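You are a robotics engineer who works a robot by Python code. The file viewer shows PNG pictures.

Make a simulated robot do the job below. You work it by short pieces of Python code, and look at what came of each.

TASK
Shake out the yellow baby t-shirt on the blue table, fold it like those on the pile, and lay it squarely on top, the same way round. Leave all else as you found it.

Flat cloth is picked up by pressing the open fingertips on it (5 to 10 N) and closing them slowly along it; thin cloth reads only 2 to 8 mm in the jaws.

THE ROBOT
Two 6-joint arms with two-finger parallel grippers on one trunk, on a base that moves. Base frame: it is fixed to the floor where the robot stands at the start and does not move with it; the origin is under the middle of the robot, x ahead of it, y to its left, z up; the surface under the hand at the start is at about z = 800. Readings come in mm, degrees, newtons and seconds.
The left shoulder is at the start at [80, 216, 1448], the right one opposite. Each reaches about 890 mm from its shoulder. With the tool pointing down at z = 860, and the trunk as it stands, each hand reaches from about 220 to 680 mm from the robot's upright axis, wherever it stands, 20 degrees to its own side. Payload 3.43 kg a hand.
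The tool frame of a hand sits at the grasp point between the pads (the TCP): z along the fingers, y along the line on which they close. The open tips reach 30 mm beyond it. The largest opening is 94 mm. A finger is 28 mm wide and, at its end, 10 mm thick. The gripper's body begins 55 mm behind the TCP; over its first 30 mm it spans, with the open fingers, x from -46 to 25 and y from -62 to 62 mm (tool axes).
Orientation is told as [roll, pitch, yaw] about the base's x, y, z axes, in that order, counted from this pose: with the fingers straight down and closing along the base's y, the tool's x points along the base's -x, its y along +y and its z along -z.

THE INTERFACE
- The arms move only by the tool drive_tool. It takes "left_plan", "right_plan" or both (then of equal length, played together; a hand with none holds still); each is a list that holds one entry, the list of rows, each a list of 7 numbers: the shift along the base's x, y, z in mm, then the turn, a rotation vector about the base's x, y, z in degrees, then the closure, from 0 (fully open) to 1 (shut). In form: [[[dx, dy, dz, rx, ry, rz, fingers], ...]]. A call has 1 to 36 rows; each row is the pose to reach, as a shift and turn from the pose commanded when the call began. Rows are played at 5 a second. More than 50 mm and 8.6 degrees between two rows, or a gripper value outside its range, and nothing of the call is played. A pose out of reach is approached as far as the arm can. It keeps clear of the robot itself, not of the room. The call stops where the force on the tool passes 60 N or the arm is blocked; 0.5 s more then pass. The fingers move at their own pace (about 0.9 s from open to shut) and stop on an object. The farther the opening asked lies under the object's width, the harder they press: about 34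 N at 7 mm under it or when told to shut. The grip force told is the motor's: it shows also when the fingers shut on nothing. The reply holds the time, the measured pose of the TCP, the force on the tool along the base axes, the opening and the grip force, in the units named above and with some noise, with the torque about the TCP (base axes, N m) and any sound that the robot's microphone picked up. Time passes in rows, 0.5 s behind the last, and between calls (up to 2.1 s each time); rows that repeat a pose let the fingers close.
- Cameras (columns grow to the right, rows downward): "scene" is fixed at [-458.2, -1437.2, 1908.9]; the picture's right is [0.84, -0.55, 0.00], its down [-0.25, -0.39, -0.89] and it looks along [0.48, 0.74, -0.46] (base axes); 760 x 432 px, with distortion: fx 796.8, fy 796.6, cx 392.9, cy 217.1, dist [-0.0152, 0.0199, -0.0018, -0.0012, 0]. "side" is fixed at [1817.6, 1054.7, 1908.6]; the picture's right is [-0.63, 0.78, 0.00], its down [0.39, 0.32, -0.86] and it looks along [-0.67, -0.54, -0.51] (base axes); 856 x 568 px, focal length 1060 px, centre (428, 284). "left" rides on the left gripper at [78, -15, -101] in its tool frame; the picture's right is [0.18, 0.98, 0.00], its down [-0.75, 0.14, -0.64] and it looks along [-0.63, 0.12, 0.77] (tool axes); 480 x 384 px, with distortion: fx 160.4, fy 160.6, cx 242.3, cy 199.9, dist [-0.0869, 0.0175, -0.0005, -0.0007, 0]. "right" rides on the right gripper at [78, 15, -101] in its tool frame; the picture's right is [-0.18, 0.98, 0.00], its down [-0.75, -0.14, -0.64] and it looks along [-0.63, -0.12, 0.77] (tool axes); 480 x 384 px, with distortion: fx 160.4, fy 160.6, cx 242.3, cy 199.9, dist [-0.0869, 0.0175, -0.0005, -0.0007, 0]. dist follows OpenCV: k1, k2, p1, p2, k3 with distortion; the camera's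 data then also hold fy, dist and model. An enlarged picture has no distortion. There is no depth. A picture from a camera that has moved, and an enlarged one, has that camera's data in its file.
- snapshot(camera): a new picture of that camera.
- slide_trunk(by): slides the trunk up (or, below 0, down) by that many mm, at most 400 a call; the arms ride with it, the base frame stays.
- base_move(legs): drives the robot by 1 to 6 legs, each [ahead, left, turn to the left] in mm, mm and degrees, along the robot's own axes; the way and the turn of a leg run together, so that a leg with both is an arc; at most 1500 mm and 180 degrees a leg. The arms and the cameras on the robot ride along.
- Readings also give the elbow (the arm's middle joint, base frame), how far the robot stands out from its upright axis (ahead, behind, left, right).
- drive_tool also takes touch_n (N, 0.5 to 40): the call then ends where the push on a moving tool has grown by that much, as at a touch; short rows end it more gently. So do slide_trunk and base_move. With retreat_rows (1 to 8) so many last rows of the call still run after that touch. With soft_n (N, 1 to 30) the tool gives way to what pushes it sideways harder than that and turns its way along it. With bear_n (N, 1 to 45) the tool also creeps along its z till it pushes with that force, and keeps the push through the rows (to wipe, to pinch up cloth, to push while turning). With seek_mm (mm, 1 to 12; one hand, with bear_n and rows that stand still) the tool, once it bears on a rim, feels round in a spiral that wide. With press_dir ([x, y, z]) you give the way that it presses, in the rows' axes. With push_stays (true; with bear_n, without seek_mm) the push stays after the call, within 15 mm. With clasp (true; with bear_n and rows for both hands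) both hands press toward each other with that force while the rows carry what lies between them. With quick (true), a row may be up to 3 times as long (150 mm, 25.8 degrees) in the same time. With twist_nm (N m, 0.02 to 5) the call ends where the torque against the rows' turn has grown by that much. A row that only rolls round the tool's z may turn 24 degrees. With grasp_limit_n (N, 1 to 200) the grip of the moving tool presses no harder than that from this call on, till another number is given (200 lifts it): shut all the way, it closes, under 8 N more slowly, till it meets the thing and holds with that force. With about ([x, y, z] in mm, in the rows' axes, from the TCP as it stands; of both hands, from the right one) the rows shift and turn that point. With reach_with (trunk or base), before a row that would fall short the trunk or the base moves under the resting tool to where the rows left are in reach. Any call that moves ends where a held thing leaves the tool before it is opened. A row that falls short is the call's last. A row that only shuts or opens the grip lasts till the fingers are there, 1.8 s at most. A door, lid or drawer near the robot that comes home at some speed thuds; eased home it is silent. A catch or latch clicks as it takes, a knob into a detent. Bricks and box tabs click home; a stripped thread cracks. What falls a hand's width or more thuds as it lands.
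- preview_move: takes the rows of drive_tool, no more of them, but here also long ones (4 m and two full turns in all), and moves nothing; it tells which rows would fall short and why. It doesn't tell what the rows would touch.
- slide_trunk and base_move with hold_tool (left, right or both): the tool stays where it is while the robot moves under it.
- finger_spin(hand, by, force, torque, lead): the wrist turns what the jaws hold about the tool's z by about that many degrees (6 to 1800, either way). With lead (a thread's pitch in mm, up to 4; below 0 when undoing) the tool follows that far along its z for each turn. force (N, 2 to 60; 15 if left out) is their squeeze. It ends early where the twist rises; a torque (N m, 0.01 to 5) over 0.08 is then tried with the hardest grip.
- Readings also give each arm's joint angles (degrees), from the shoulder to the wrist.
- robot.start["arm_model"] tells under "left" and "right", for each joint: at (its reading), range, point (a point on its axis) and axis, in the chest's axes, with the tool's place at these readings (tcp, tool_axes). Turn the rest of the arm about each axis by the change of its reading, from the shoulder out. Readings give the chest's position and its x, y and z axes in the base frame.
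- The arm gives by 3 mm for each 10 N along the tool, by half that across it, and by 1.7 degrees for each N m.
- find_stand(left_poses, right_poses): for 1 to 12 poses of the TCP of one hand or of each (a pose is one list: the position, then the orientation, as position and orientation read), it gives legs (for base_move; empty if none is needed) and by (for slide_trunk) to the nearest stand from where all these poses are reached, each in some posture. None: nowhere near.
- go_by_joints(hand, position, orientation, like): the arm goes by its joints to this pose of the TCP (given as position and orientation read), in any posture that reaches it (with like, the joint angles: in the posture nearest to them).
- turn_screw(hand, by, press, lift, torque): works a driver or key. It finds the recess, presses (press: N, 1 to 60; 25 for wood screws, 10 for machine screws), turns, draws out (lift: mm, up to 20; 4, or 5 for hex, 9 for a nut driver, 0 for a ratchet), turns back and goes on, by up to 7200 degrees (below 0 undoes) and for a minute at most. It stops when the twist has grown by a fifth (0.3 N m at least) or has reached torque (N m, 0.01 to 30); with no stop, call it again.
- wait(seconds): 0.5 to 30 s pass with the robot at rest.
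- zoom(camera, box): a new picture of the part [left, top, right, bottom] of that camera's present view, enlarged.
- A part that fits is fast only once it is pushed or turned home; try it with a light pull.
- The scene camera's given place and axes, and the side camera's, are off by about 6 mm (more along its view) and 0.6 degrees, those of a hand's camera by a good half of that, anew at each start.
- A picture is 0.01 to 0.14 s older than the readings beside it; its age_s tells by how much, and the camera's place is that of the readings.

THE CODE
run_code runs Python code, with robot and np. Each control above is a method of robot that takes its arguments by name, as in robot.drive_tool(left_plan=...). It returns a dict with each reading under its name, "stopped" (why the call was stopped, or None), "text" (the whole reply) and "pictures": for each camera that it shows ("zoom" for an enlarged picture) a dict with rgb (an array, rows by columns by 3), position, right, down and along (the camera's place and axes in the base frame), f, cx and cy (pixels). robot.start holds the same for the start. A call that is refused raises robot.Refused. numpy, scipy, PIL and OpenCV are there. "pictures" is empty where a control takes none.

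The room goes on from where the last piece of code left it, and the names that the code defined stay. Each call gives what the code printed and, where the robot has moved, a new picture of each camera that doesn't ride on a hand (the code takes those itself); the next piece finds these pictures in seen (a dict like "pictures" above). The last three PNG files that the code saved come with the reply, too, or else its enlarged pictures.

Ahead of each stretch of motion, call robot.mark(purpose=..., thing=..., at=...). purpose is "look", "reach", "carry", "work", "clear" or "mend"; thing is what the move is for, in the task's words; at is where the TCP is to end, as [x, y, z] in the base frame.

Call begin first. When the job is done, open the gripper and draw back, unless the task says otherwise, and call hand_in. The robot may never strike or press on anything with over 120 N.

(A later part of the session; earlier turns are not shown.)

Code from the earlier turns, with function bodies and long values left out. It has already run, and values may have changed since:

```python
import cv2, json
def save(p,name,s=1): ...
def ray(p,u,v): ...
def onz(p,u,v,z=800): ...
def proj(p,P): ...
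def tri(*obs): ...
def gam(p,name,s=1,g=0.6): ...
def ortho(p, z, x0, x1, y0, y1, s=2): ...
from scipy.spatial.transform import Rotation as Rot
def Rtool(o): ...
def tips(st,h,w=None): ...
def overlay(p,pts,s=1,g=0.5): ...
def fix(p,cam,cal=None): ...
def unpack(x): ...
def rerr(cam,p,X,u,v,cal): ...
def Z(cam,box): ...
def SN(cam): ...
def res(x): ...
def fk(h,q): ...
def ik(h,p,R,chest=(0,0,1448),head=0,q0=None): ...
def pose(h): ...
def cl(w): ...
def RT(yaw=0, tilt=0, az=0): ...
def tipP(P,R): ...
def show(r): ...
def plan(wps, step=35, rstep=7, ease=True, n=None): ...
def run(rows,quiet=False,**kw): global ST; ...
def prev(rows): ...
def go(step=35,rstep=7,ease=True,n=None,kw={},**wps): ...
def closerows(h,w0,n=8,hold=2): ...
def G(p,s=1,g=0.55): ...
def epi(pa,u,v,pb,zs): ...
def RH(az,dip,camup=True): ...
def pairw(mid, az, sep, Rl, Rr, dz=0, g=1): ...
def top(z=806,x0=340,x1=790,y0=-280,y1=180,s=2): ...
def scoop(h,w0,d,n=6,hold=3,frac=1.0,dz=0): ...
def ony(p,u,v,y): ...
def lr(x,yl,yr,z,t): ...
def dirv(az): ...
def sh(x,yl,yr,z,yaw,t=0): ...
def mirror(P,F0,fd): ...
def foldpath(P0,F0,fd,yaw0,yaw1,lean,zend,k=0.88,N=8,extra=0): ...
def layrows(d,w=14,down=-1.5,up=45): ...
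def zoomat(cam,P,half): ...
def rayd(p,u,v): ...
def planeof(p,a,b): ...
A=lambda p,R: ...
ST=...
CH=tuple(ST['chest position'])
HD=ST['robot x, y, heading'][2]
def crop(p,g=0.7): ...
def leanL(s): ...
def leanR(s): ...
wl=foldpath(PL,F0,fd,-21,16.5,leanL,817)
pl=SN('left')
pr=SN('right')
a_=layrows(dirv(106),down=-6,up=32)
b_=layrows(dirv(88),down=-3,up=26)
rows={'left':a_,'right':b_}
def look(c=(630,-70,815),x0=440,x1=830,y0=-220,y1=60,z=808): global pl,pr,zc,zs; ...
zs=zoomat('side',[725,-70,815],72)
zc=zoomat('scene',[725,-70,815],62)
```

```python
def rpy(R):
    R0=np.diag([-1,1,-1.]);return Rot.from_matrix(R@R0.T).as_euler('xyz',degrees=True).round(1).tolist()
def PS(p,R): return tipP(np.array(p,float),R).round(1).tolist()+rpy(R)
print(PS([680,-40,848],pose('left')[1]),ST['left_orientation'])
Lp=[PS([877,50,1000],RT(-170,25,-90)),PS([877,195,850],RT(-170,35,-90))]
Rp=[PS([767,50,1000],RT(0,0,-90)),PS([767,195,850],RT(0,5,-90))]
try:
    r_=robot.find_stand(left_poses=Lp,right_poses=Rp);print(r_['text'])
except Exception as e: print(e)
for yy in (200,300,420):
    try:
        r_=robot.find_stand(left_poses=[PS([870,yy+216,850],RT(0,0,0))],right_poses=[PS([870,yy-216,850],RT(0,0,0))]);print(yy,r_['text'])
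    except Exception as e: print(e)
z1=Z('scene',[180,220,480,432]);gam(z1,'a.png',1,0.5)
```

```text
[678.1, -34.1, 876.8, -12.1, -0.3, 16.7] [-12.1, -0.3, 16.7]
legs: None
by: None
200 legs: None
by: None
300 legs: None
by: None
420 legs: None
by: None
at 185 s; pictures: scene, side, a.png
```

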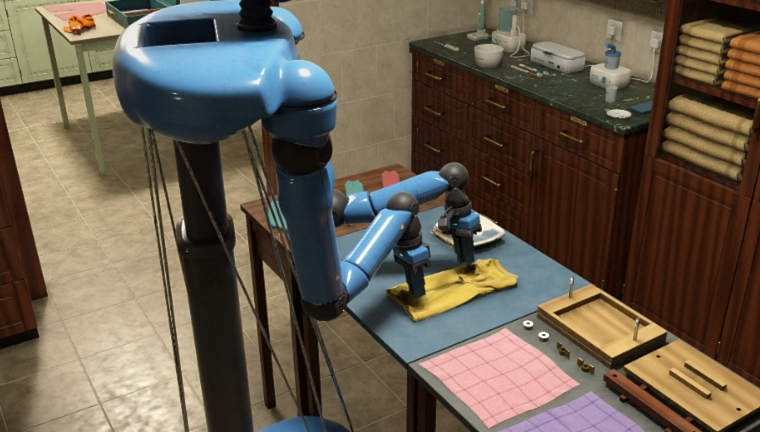

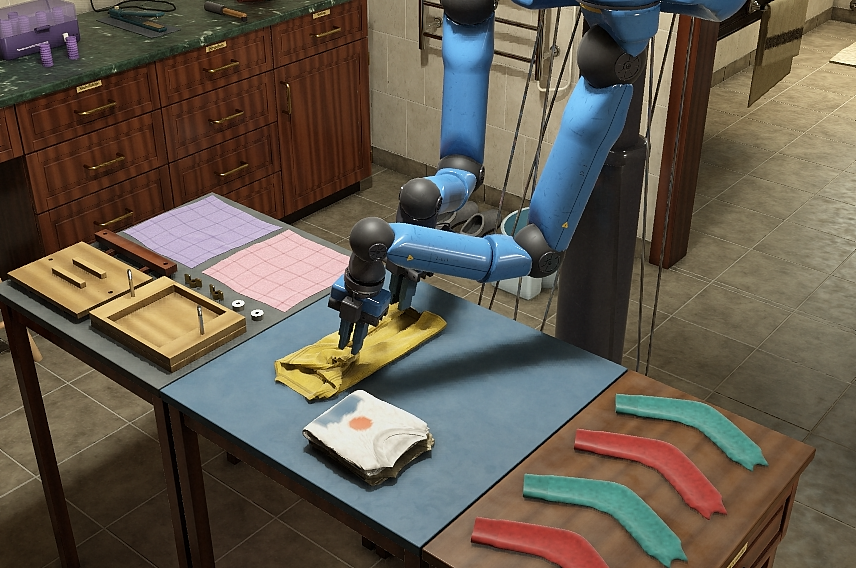

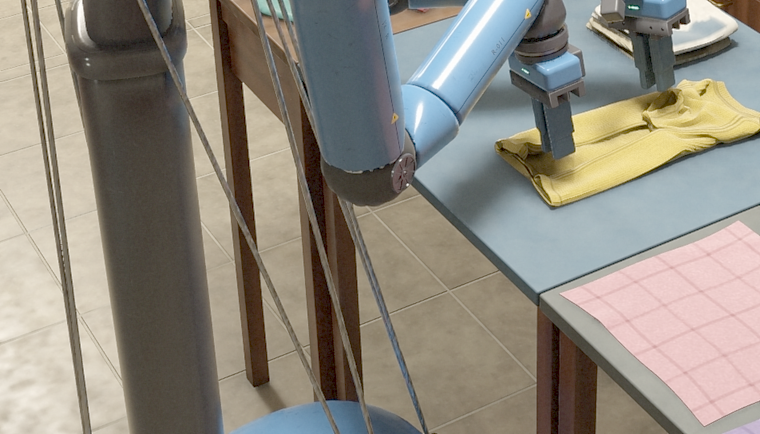

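```python
def RS(yaw,tx,ty):
    # fingers leaned tx degrees toward +x and ty degrees toward +y
    v=np.array([np.tan(np.radians(tx)),np.tan(np.radians(ty))]);t=np.degrees(np.arctan(np.linalg.norm(v)))
    return RT(yaw,t,np.degrees(np.arctan2(v[1],v[0])))
def T_(p,R): return tipP(np.array(p,float),R)
def chk(h,p,R,dz=0,hd=None):
    q,e,el=ik(h,T_(p,R),R,chest=(CH[0],CH[1],CH[2]+dz),head=HD if hd is None else hd);print(h[0],p,q,e,el)
for p,tx in (([468,-10,850],14),([468,-10,804],8),([500,-10,900],22),([630,-18,945],30),([775,-25,822],10)):
    chk('left',p,RS(-92,tx,-5));chk('right',[p[0],p[1]-105,p[2]],RS(88,tx,5))
print('G')
for dz in (0,-50):
    chk('left',[748,-132,808],RS(-182,-4,15),dz);chk('right',[645,-128,808],RS(-2,6,20),dz)
    chk('left',[748,-100,1000],RS(-182,4,5),dz);chk('right',[645,-100,1000],RS(-2,14,10),dz)
    chk('left',[875,165,985],RS(-90,35,-5),dz);chk('right',[875,62,985],RS(90,35,5),dz)
    chk('left',[768,165,850],RS(-90,55,-5),dz);chk('right',[768,62,850],RS(90,55,5),dz)
```

```text
l [468, -10, 850] [ -43.  -17.    0.  130.  -10. -102.  -33.] 0.0 [270. 282. 986.]
r [468, -115, 850] [-31. -13.   0. 126.   2. -99. -77.] 0.0 [ 111. -192.  982.]
l [468, -10, 804] [-38. -16.   0. 122.  -4. -97. -35.] 0.0 [266. 277. 986.]
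r [468, -115, 804] [-30. -10.   0. 117.   4. -98. -77.] 0.0 [ 125. -189.  981.]
l [500, -10, 900] [ -42.  -14.    0.  135.  -18. -106.  -37.] 0.0 [278. 266. 983.]
r [500, -115, 900] [-31. -10.   0. 132.   1. -99. -77.] 0.0 [ 128. -189.  981.]
l [630, -18, 945] [ -26.   -0.    0.  128.  -18. -102.  -54.] 0.0 [324. 197. 981.]
r [630, -123, 945] [-27.   7.   0. 119.   1. -96. -81.] 0.0 [ 237. -174.  990.]
l [775, -25, 822] [ -8.  22.   0.  80.  -0. -91. -64.] 0.0 [ 452.  143. 1023.]
r [775, -130, 822] [-23.  41.   0.  48.   4. -79. -85.] 0.0 [ 418. -168. 1094.]
G
l [748, -132, 808] [ -22.   57.    0.   12.   -9.  -81. -138.] 6.9 [ 543.    5. 1181.]
r [645, -128, 808] [-17.  18.   0.  81.  20. -94.   1.] 0.0 [ 303. -191. 1012.]
l [748, -100, 1000] [ -19.   38.    0.   85.   -8. -115. -148.] 28.4 [ 496.   65. 1080.]
r [645, -100, 1000] [ -26.   23.    0.  111.   10. -115.   13.] 11.6 [ 326. -167. 1024.]
l [875, 165, 985] [ 15.  21.   0. 105.   1. -91. -84.] 0.0 [ 464.  207. 1019.]
r [875, 62, 985] [-41.  53.   0.  48.  -9. -66. -68.] 0.0 [ 444.  -71. 1155.]
l [768, 165, 850] [ 11. -12.   0. 109.  -7. -42. -78.] 0.0 [261. 228. 982.]
r [768, 62, 850] [-49.  21.   0.  69. -31. -43. -47.] 0.0 [ 298. -104. 1019.]
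l [748, -132, 808] [ -22.   52.    0.   33.   -9.  -98. -140.] 0.0 [ 531.   16. 1101.]
r [645, -128, 808] [ -17.   19.    0.   89.   21. -102.    4.] 0.0 [ 309. -192.  965.]
l [748, -100, 1000] [ -19.   39.    0.   90.  -10. -115. -149.] 51.9 [ 499.   61. 1034.]
r [645, -100, 1000] [ -25.   24.    0.  116.   11. -115.   15.] 33.7 [ 334. -167.  978.]
l [875, 165, 985] [ 15.  25.   0. 109.   1. -99. -84.] 0.0 [488. 205. 982.]
r [875, 62, 985] [-41.  54.   0.  53.  -8. -74. -69.] 0.0 [ 449.  -69. 1114.]
l [768, 165, 850] [ 11. -12.   0. 118.  -6. -51. -79.] 0.0 [265. 228. 932.]
r [768, 62, 850] [-49.  21.   0.  79. -27. -51. -53.] 0.0 [ 297. -105.  969.]
at 185 s; pictures: none, as the robot has not moved
```

```python
robot.mark(purpose='work',thing='yellow baby t-shirt: press the folded right sleeve flat',at=[705,-40,840])
Ra=RT(10,6,-80)
w=[(T_([700,-62,853],Ra),Ra,cl(14)),(T_([708,-62,843],Ra),Ra,cl(14)),(T_([705,-43,811],Ra),Ra,cl(14))]
rows=plan({'left':w},step=24);rows['left']=np.vstack([rows['left'],rows['left'][-1:]])
r=run(rows)
Rl=RS(-92,12,-5);Rr=RS(88,12,5)
robot.mark(purpose='reach',thing='yellow baby t-shirt: the hem',at=T_([468,-5,852],Rl).round().tolist())
Rlm=RS(-45,10,-5);Rrm=RS(50,10,2)
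rows=plan({'left':[(T_([703,-42,852],Ra),Ra,cl(14)),(T_([600,-5,868],Rlm),Rlm,cl(25)),(T_([468,-5,852],Rl),Rl,cl(34))],
           'right':[(T_([494,-90,846],RS(8,7,-6)),RS(8,7,-6),cl(16)),(T_([478,-116,855],Rrm),Rrm,cl(25)),(T_([464,-116,852],Rr),Rr,cl(34))]},step=40,rstep=8)
prev(rows)
```

```text
stopped: None t 187.0
left [704.8 -40.6 840.6] [-5.9, 0.1, 10.0] tip [705.3 -43.6 811.3] F [-0.1, -1.4, 2.4] w 14.4 g 0.1 q [-11.0, 18.0, 0.0, 84.0, 5.0, -99.0, 42.0]
right [496.3 -75.6 864.9] [-8.7, -5.6, -2.3] tip [499.  -80.2 835.9] F [0.5, -0.6, 0.5] w 14.4 g 0.0 q [-43.0, 1.0, 0.0, 111.0, -11.0, -110.0, 22.0]
chest [152.7, 45.8, 1344.0] [152.2, 49.3, -19.9] []
{'left': 16, 'right': 16} every row is in reach
at 187 s; pictures: scene, side
```

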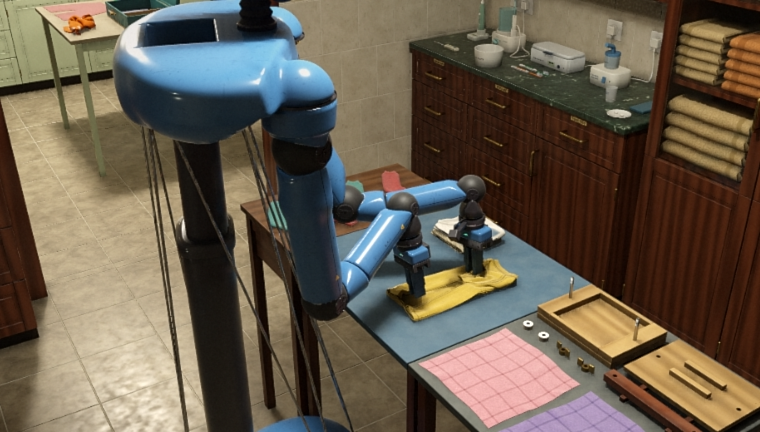

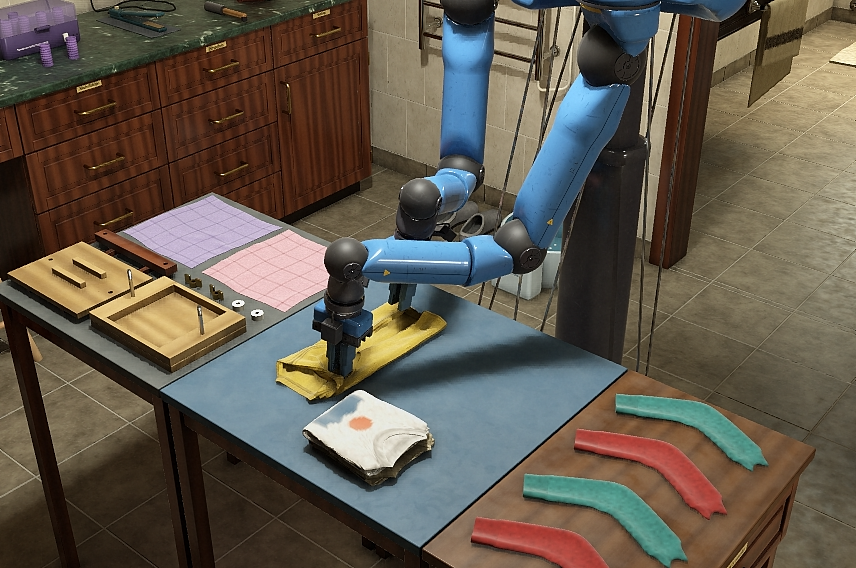

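```python
r=run(rows)
pl=SN('left');pr=SN('right')
save({'rgb':np.hstack([G(pl,2,0.8),G(pr,2,0.7)])},'lr.png')
zc=zoomat('scene',(630,-70,815),90);zs=zoomat('side',(630,-70,815),120)
save({'rgb':np.hstack([G(zs,1,.8),cv2.resize(G(zc,1,.7),(995,568))])},'z.png')
save({'rgb':np.hstack([G({'rgb':ortho(p,808,420,830,-190,60,1.8)},1,0.7) for p in (pl,pr,zc,zs)])},'o.png')
```

```text
stopped: None t 190.7
left [462.1  -1.6 881. ] [12.3, -4.3, -92.8] tip [468.3  -4.1 852.3] F [-1.0, -0.4, 0.4] w 33.5 g 0.0 q [-40.0, -16.0, 0.0, 130.0, -8.0, -104.0, -35.0]
right [ 457.9 -118.3  880.8] [-11.7, -5.3, 88.6] tip [ 463.9 -115.8  852. ] F [0.9, 0.4, -0.1] w 33.5 g 0.1 q [-30.0, -12.0, 0.0, 127.0, 3.0, -102.0, -77.0]
chest [152.9, 46.2, 1343.9] [152.2, 49.3, -19.9] []
at 191 s; pictures: scene, side, lr.png, z.png, o.png
```

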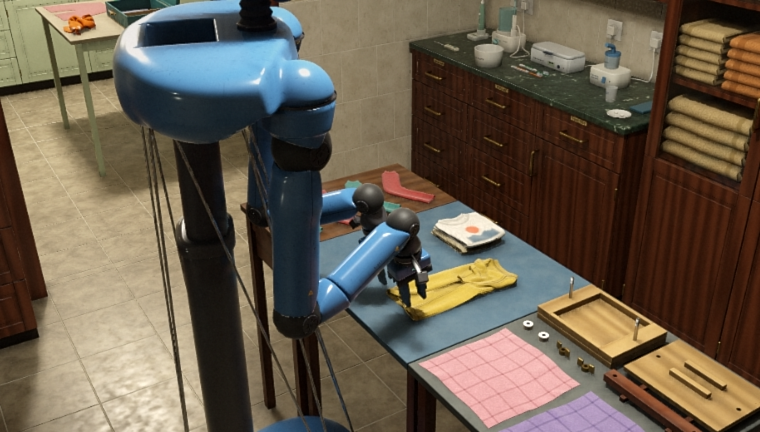

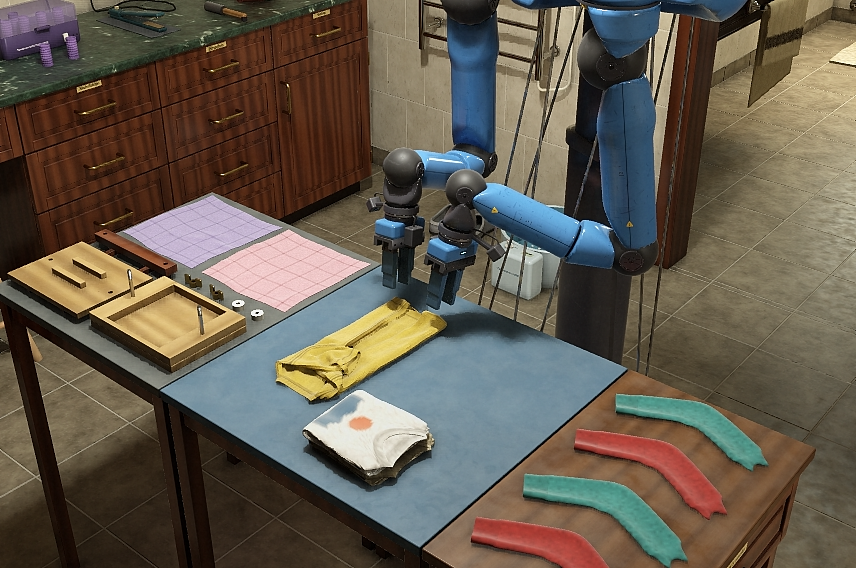

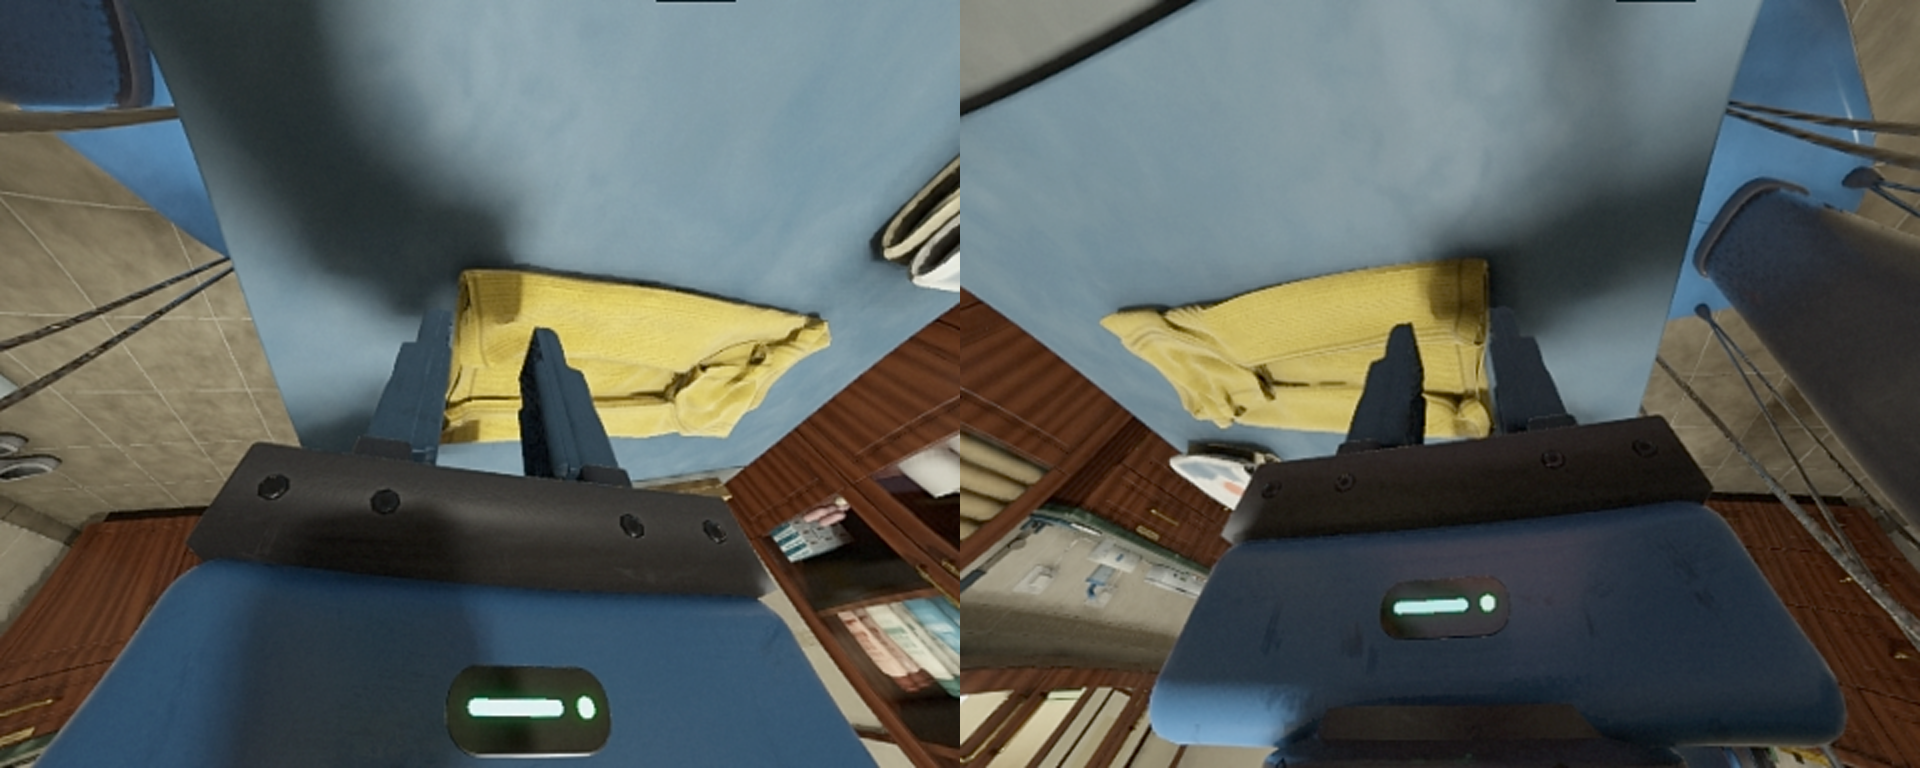

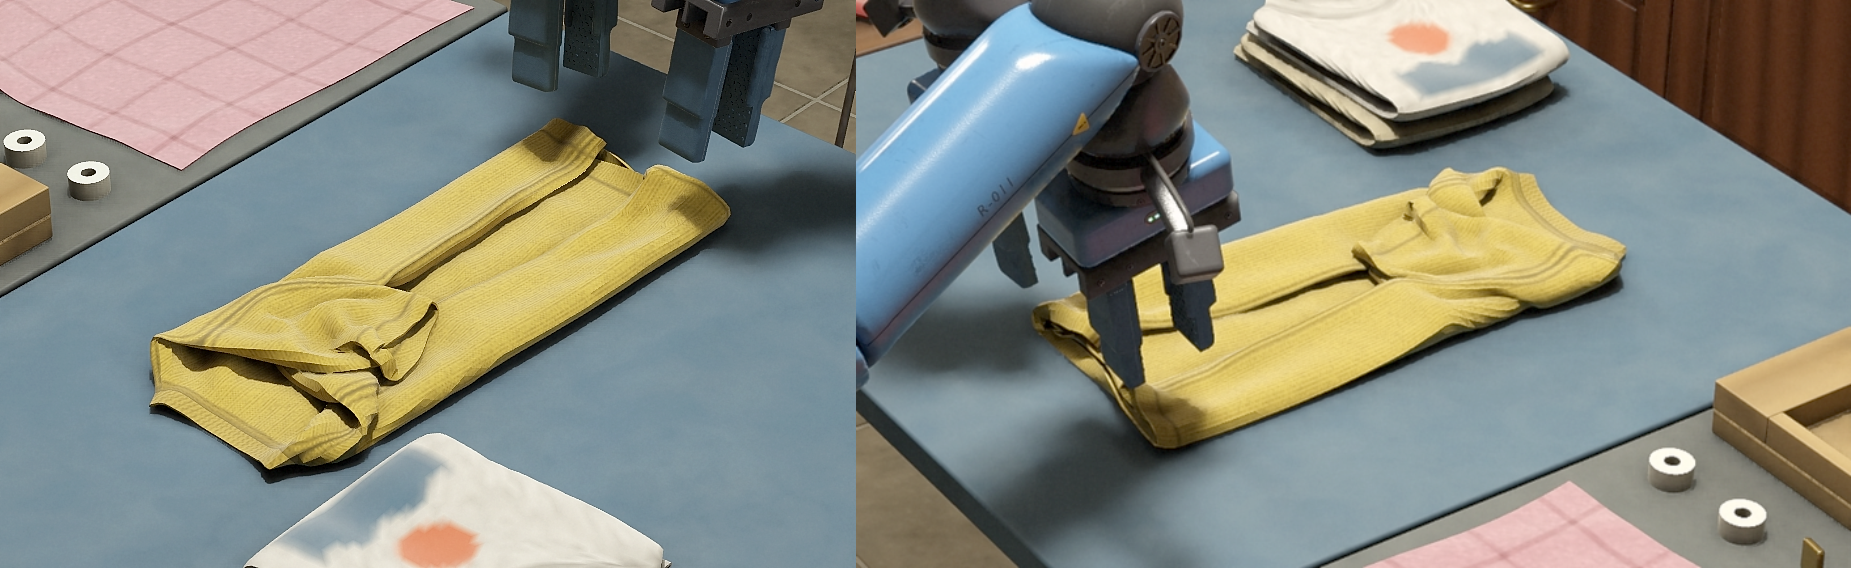

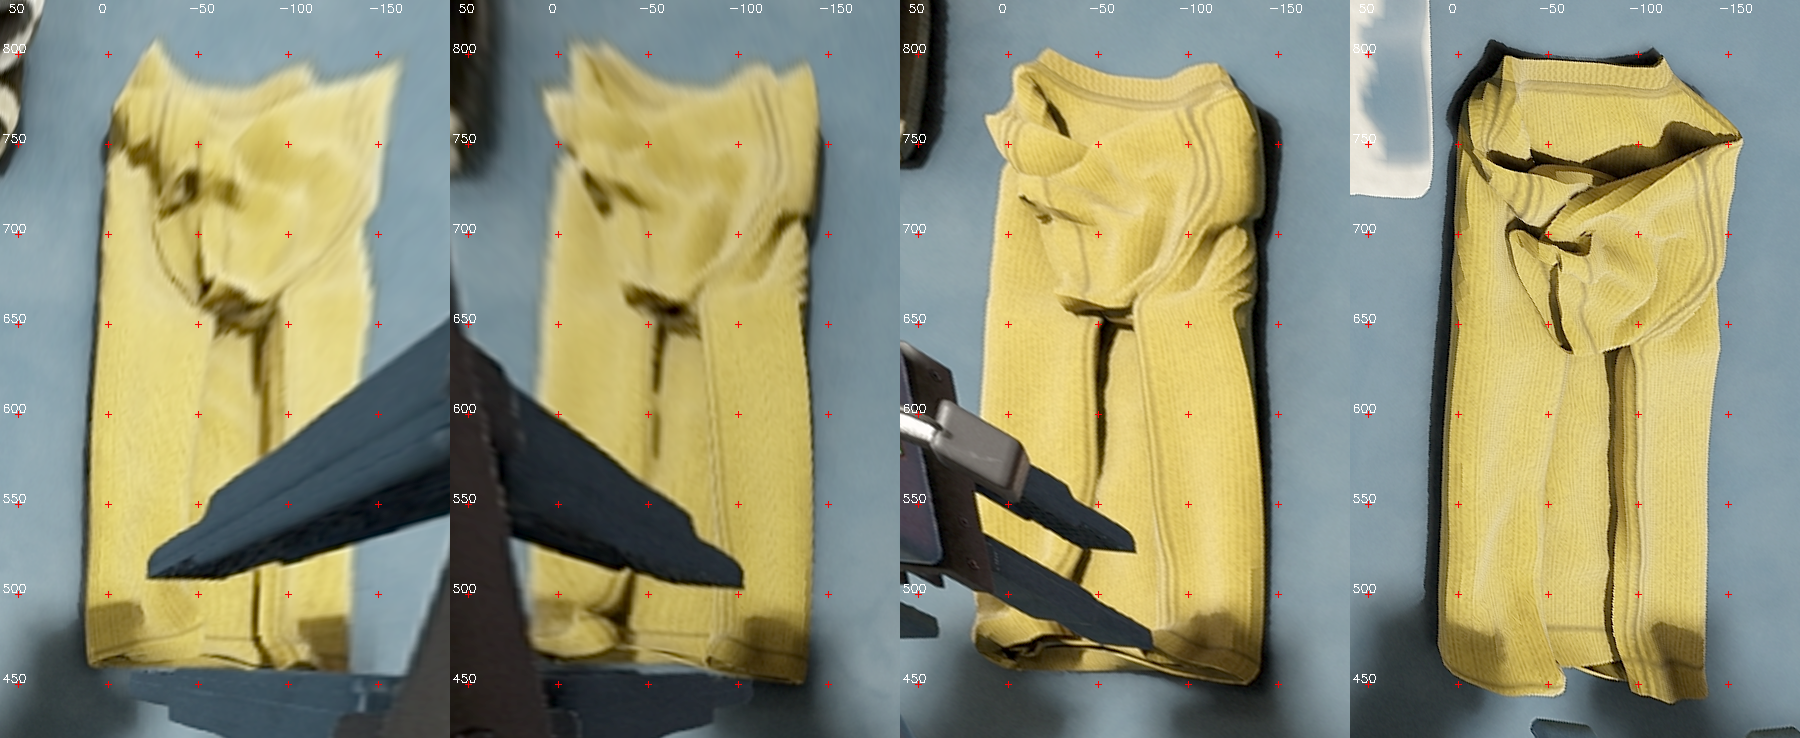

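```python
Rl=RS(-93,8,-4);Rr=RS(87,8,4)
gL=np.array([470,-8,804.6]);gR=np.array([462.5,-115,804.6])
robot.mark(purpose='reach',thing='yellow baby t-shirt: the hem',at=T_(gL,Rl).round().tolist())
rows=plan({'left':[(T_(gL+[0,0,28],Rl),Rl,cl(34)),(T_(gL,Rl),Rl,cl(34))],'right':[(T_(gR+[0,0,28],Rr),Rr,cl(34)),(T_(gR,Rr),Rr,cl(34))]},step=16)
prev(rows);r=run(rows)
pl=SN('left');pr=SN('right')
save({'rgb':np.hstack([crop(pl),crop(pr)])},'lr.png')
zs=zoomat('side',(480,-60,815),70);gam(zs,'zs.png',1,.7)
```

```text
{'left': 5, 'right': 5} every row is in reach
stopped: None t 192.0
left [465.9  -6.2 834. ] [7.8, -3.6, -92.9] tip [469.8  -8.2 804.8] F [0.7, 0.6, 6.0] w 33.3 g 0.0 q [-37.0, -16.0, 0.0, 122.0, -4.0, -98.0, -36.0]
right [ 458.3 -117.4  834.4] [-7.9, -4.5, 87.5] tip [ 462.5 -115.3  805.3] F [-0.9, -1.5, 6.6] w 33.5 g 0.3 q [-30.0, -11.0, 0.0, 118.0, 2.0, -98.0, -76.0]
chest [152.5, 46.0, 1344.1] [152.2, 49.3, -19.9] []
at 192 s; pictures: scene, side, lr.png, zs.png
```

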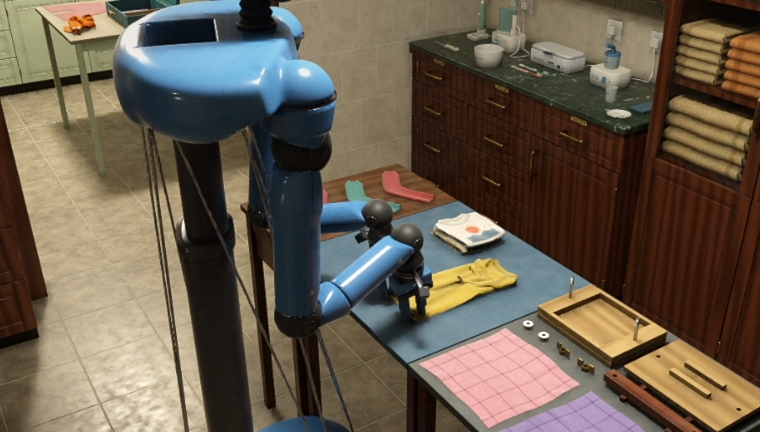

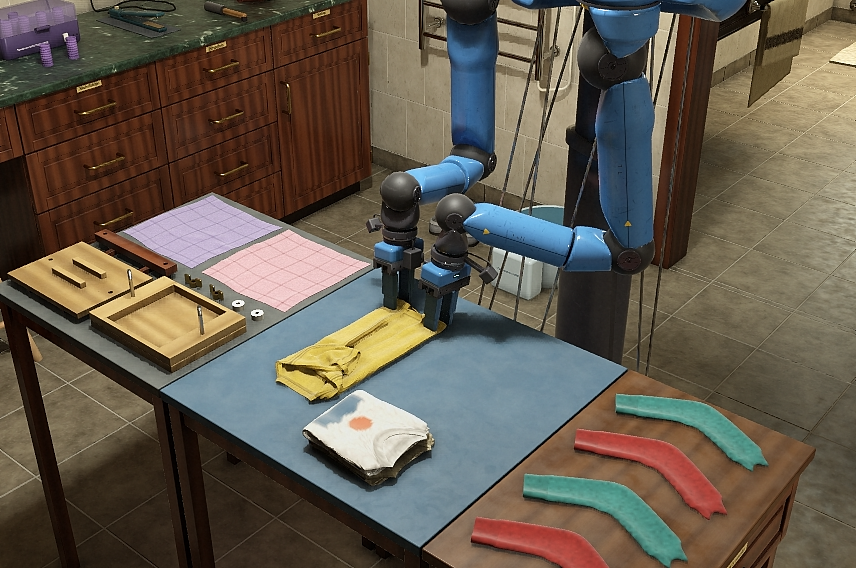

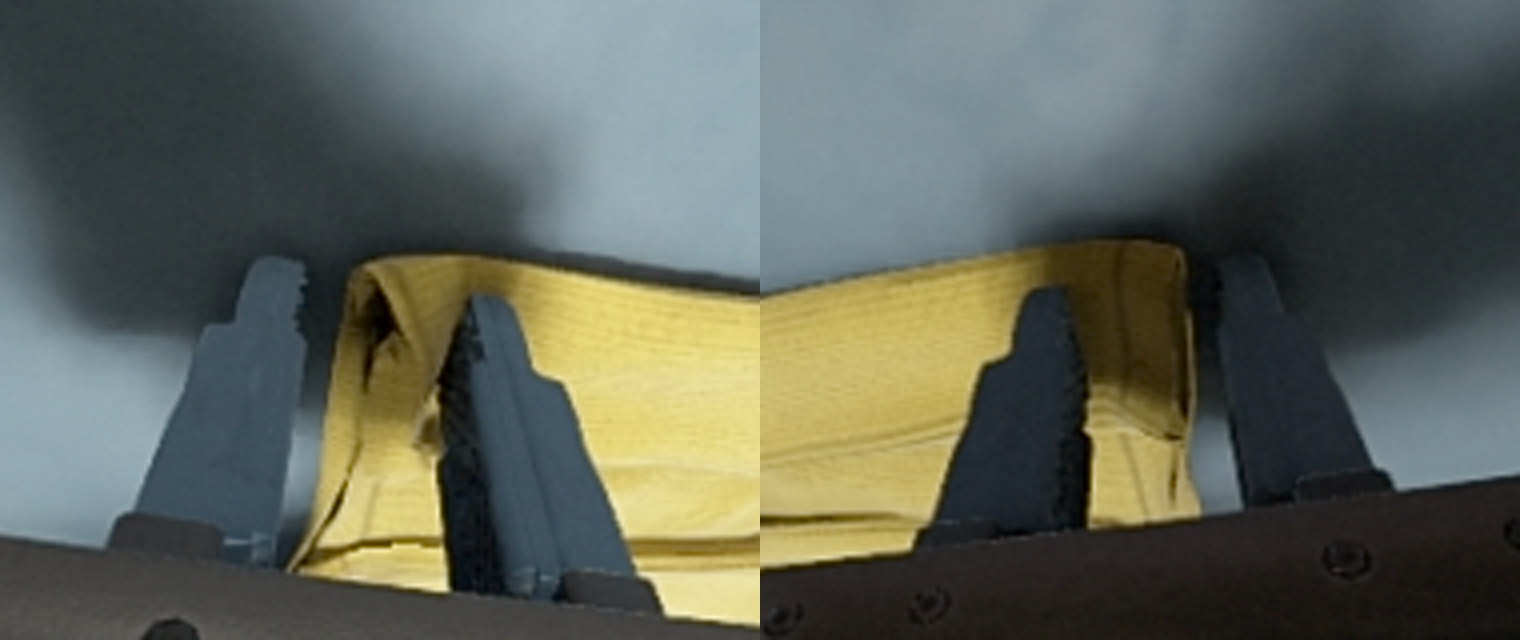

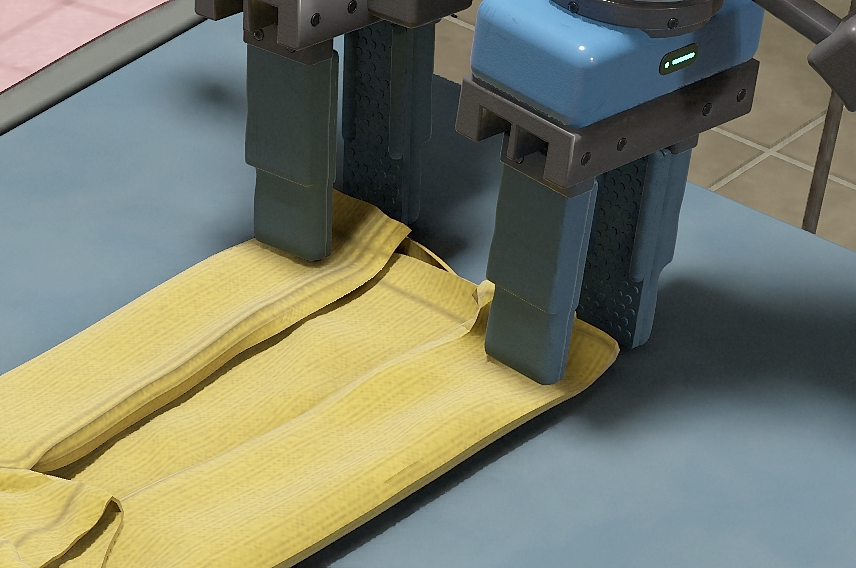

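```python
d=dirv(-3)
r=run({'left':scoop('left',34,d,n=6,frac=.9,dz=0.5),'right':scoop('right',34,d,n=6,frac=.9,dz=0.5)})
pl=SN('left');pr=SN('right')
save({'rgb':np.hstack([crop(pl),crop(pr)])},'lr.png')
zs=zoomat('side',(480,-60,815),70);gam(zs,'zs.png',1,.7)
zc=zoomat('scene',(480,-60,815),62);gam(zc,'zc.png',1,.55)
```

```text
stopped: None t 193.9
left [479.   -7.1 834.2] [8.0, -3.8, -92.9] tip [483.   -9.2 805.1] F [-2.1, -0.8, 1.2] w 5.6 g 3.5 q [-35.0, -14.0, 0.0, 120.0, -4.0, -98.0, -39.0]
right [ 472.  -117.8  834.8] [-7.8, -4.4, 87.6] tip [ 476.1 -115.7  805.7] F [-1.5, -0.3, 3.4] w 4.0 g 34.1 q [-30.0, -9.0, 0.0, 116.0, 3.0, -98.0, -77.0]
chest [152.4, 46.1, 1343.9] [152.2, 49.3, -19.9] []
at 194 s; pictures: scene, side, lr.png, zs.png, zc.png
```

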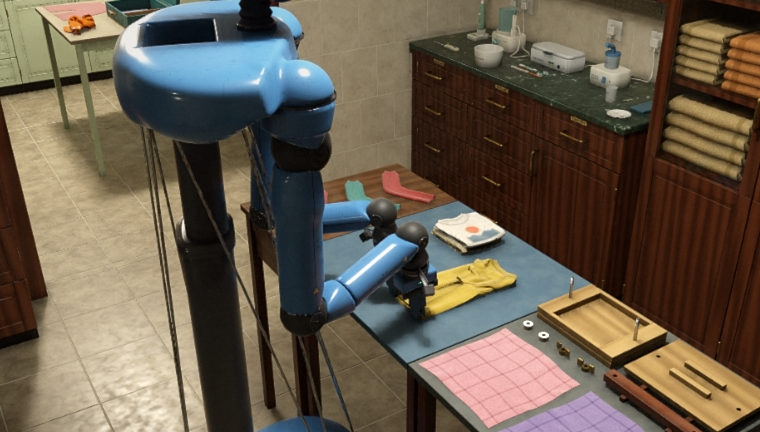

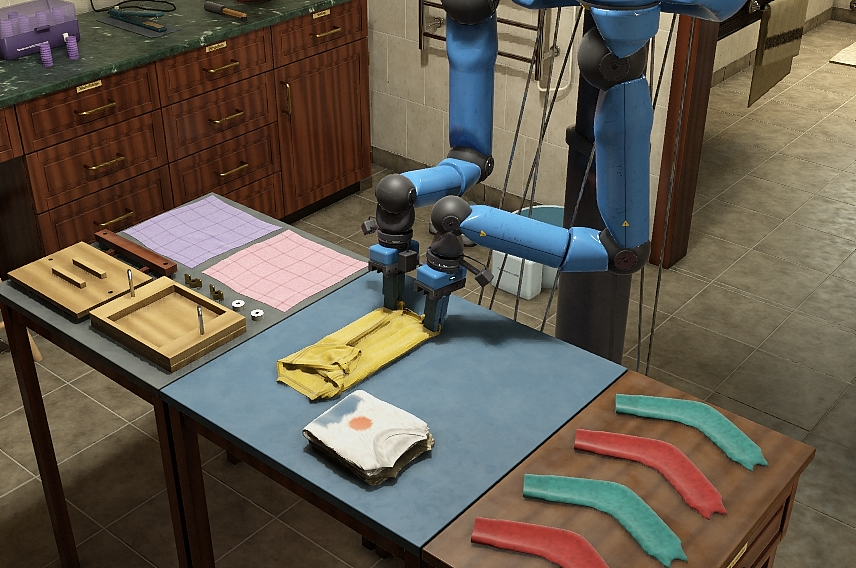

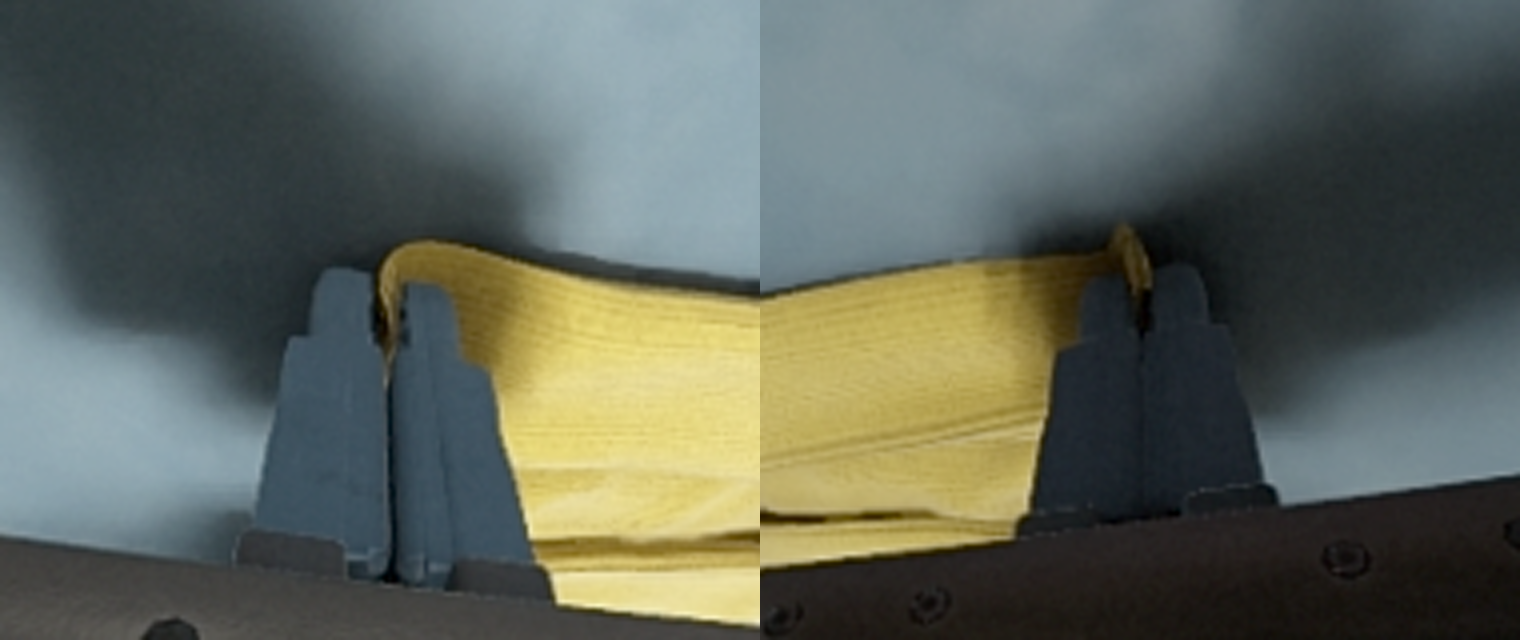

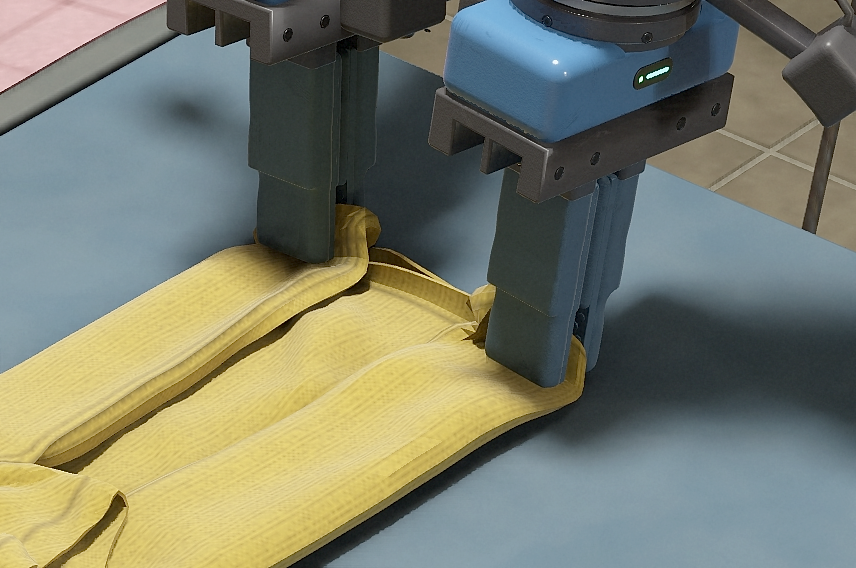

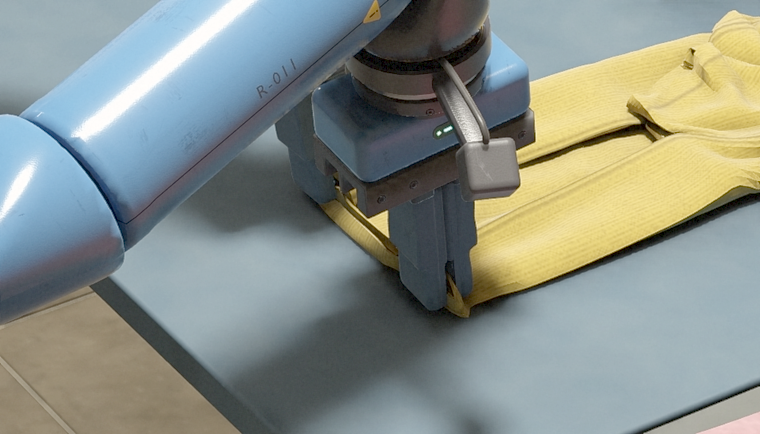

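```python
PL=np.array([483,-9.2,805.1]);PR=np.array([476.1,-115.7,805.7])
EL=np.array([770,-19.7,821.]);ER=np.array([765,-126.,821.])
def arc(P,E,s,k=0.86):
    th=np.pi*s;d=np.linalg.norm((E-P)[:2])/2
    Q=P+(E-P)*(1-np.cos(th))/2;Q[2]=P[2]+(E[2]-P[2])*s+k*d*np.sin(th);return Q
ss=np.arange(1,10)/10;tx=np.interp(ss,[0,.2,.45,.7,.9,1],[8,18,24,16,5,2])
wl=[];wr=[]
for s,t in zip(ss,tx):
    Rl=RS(-93+s,t,-4);Rr=RS(87+s,t,4)
    wl.append((T_(arc(PL,EL,s),Rl),Rl,1));wr.append((T_(arc(PR,ER,s),Rr),Rr,1))
    chk('left',arc(PL,EL,s).round(),Rl);chk('right',arc(PR,ER,s).round(),Rr)
rows=plan({'left':wl,'right':wr},step=32,rstep=5)
prev(rows)
```

```text
l [490.  -9. 845.] [ -38.  -14.    0.  127.   -9. -102.  -38.] 0.0 [273. 266. 984.]
r [ 483. -116.  846.] [ -31.  -10.    0.  123.    1. -100.  -76.] 0.0 [ 130. -188.  981.]
l [510. -10. 881.] [ -38.  -12.    0.  131.  -13. -105.  -40.] 0.0 [280. 255. 982.]
r [ 504. -117.  882.] [ -30.   -8.    0.  127.    1. -101.  -77.] 0.0 [ 142. -186.  980.]
l [542. -11. 910.] [ -34.   -8.    0.  132.  -15. -108.  -46.] 0.0 [293. 232. 980.]
r [ 536. -118.  911.] [ -29.   -2.    0.  127.    0. -104.  -78.] 0.0 [ 176. -180.  981.]
l [582. -13. 929.] [ -29.   -3.    0.  131.  -15. -109.  -51.] 0.0 [312. 209. 980.]
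r [ 576. -119.  930.] [ -28.    3.    0.  123.    0. -104.  -79.] 0.0 [ 212. -175.  985.]
l [626. -14. 937.] [ -23.    2.    0.  126.  -13. -109.  -56.] 0.0 [339. 186. 984.]
r [ 621. -121.  938.] [ -27.   11.    0.  116.    1. -104.  -80.] 0.0 [ 257. -171.  995.]
l [671. -16. 932.] [ -17.    9.    0.  118.   -9. -109.  -59.] 0.0 [374. 166. 992.]
r [ 665. -122.  933.] [ -26.   18.    0.  104.    2. -103.  -81.] 0.0 [ 303. -168. 1012.]
l [711. -18. 916.] [ -13.   14.    0.  108.   -6. -107.  -62.] 0.0 [ 405.  154. 1002.]
r [ 705. -124.  917.] [ -25.   25.    0.   91.    2. -100.  -82.] 0.0 [ 341. -167. 1032.]
l [743. -19. 890.] [  -9.   20.    0.   96.   -2. -105.  -63.] 0.0 [ 437.  145. 1015.]
r [ 737. -125.  891.] [-24.  33.   0.  75.   3. -97. -83.] 0.0 [ 381. -166. 1060.]
l [763. -19. 858.] [  -7.   24.    0.   84.    1. -102.  -65.] 0.0 [ 463.  139. 1029.]
r [ 758. -126.  858.] [-24.  41.   0.  55.   4. -91. -84.] 0.0 [ 419. -165. 1095.]
{'left': 14, 'right': 14} every row is in reach
at 194 s; pictures: scene, side
```

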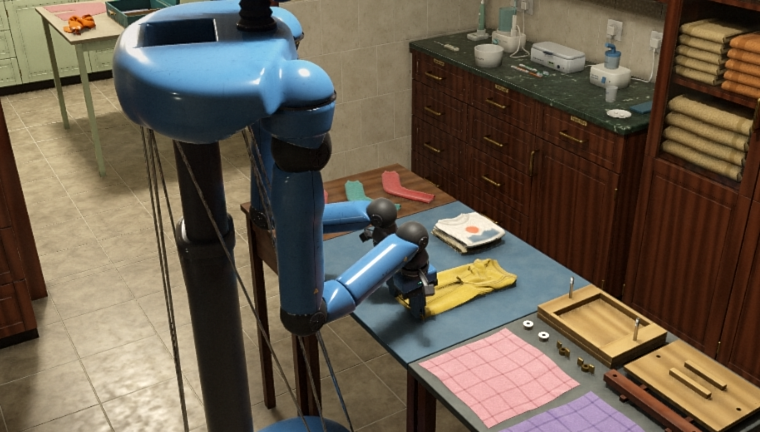

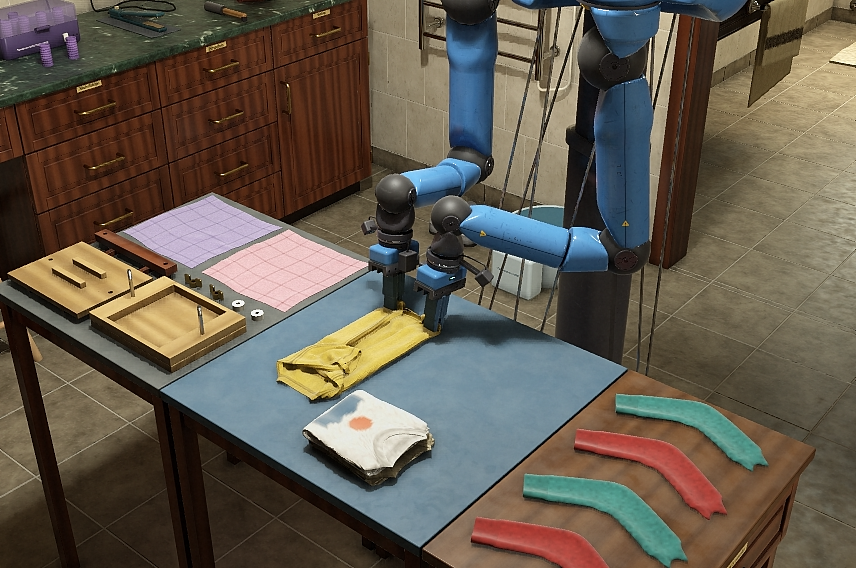

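```python
robot.mark(purpose='work',thing='yellow baby t-shirt: fold in half, hem to collar',at=T_(EL,RS(-92,2,-4)).round().tolist())
r=run(rows)
def look(c=(700,-70,820),x0=580,x1=850,y0=-190,y1=60,z=808,hs=85,hc=65,s=1.9):
    global pl,pr,zc,zs
    pl=SN('left');pr=SN('right')
    save({'rgb':np.hstack([G(pl,2,0.8),G(pr,2,0.7)])},'lr.png')
    zc=zoomat('scene',c,hc);zs=zoomat('side',c,hs)
    save({'rgb':np.hstack([G(zs,1,.8),cv2.resize(G(zc,1,.7),(995,568))])},'z.png')
    save({'rgb':np.hstack([G({'rgb':ortho(p,z,x0,x1,y0,y1,s)},1,0.75) for p in (pl,pr,zc,zs)])},'o.png')
look()
```

```text
stopped: None t 197.3
left [760.8 -17.3 886.2] [5.0, -3.7, -92.3] tip [763.3 -19.3 856.9] F [-1.6, -0.8, 0.8] w 5.4 g 3.4 q [-7.0, 24.0, 0.0, 84.0, 1.0, -102.0, -65.0]
right [ 755.3 -128.2  885.9] [-5.3, -4.2, 87.9] tip [ 758.1 -126.2  856.6] F [0.5, 0.7, 2.4] w 3.8 g 33.6 q [-24.0, 40.0, 0.0, 56.0, 4.0, -91.0, -83.0]
chest [153.0, 46.1, 1343.9] [152.2, 49.3, -19.9] []
at 199 s; pictures: scene, side, lr.png, z.png, o.png
```

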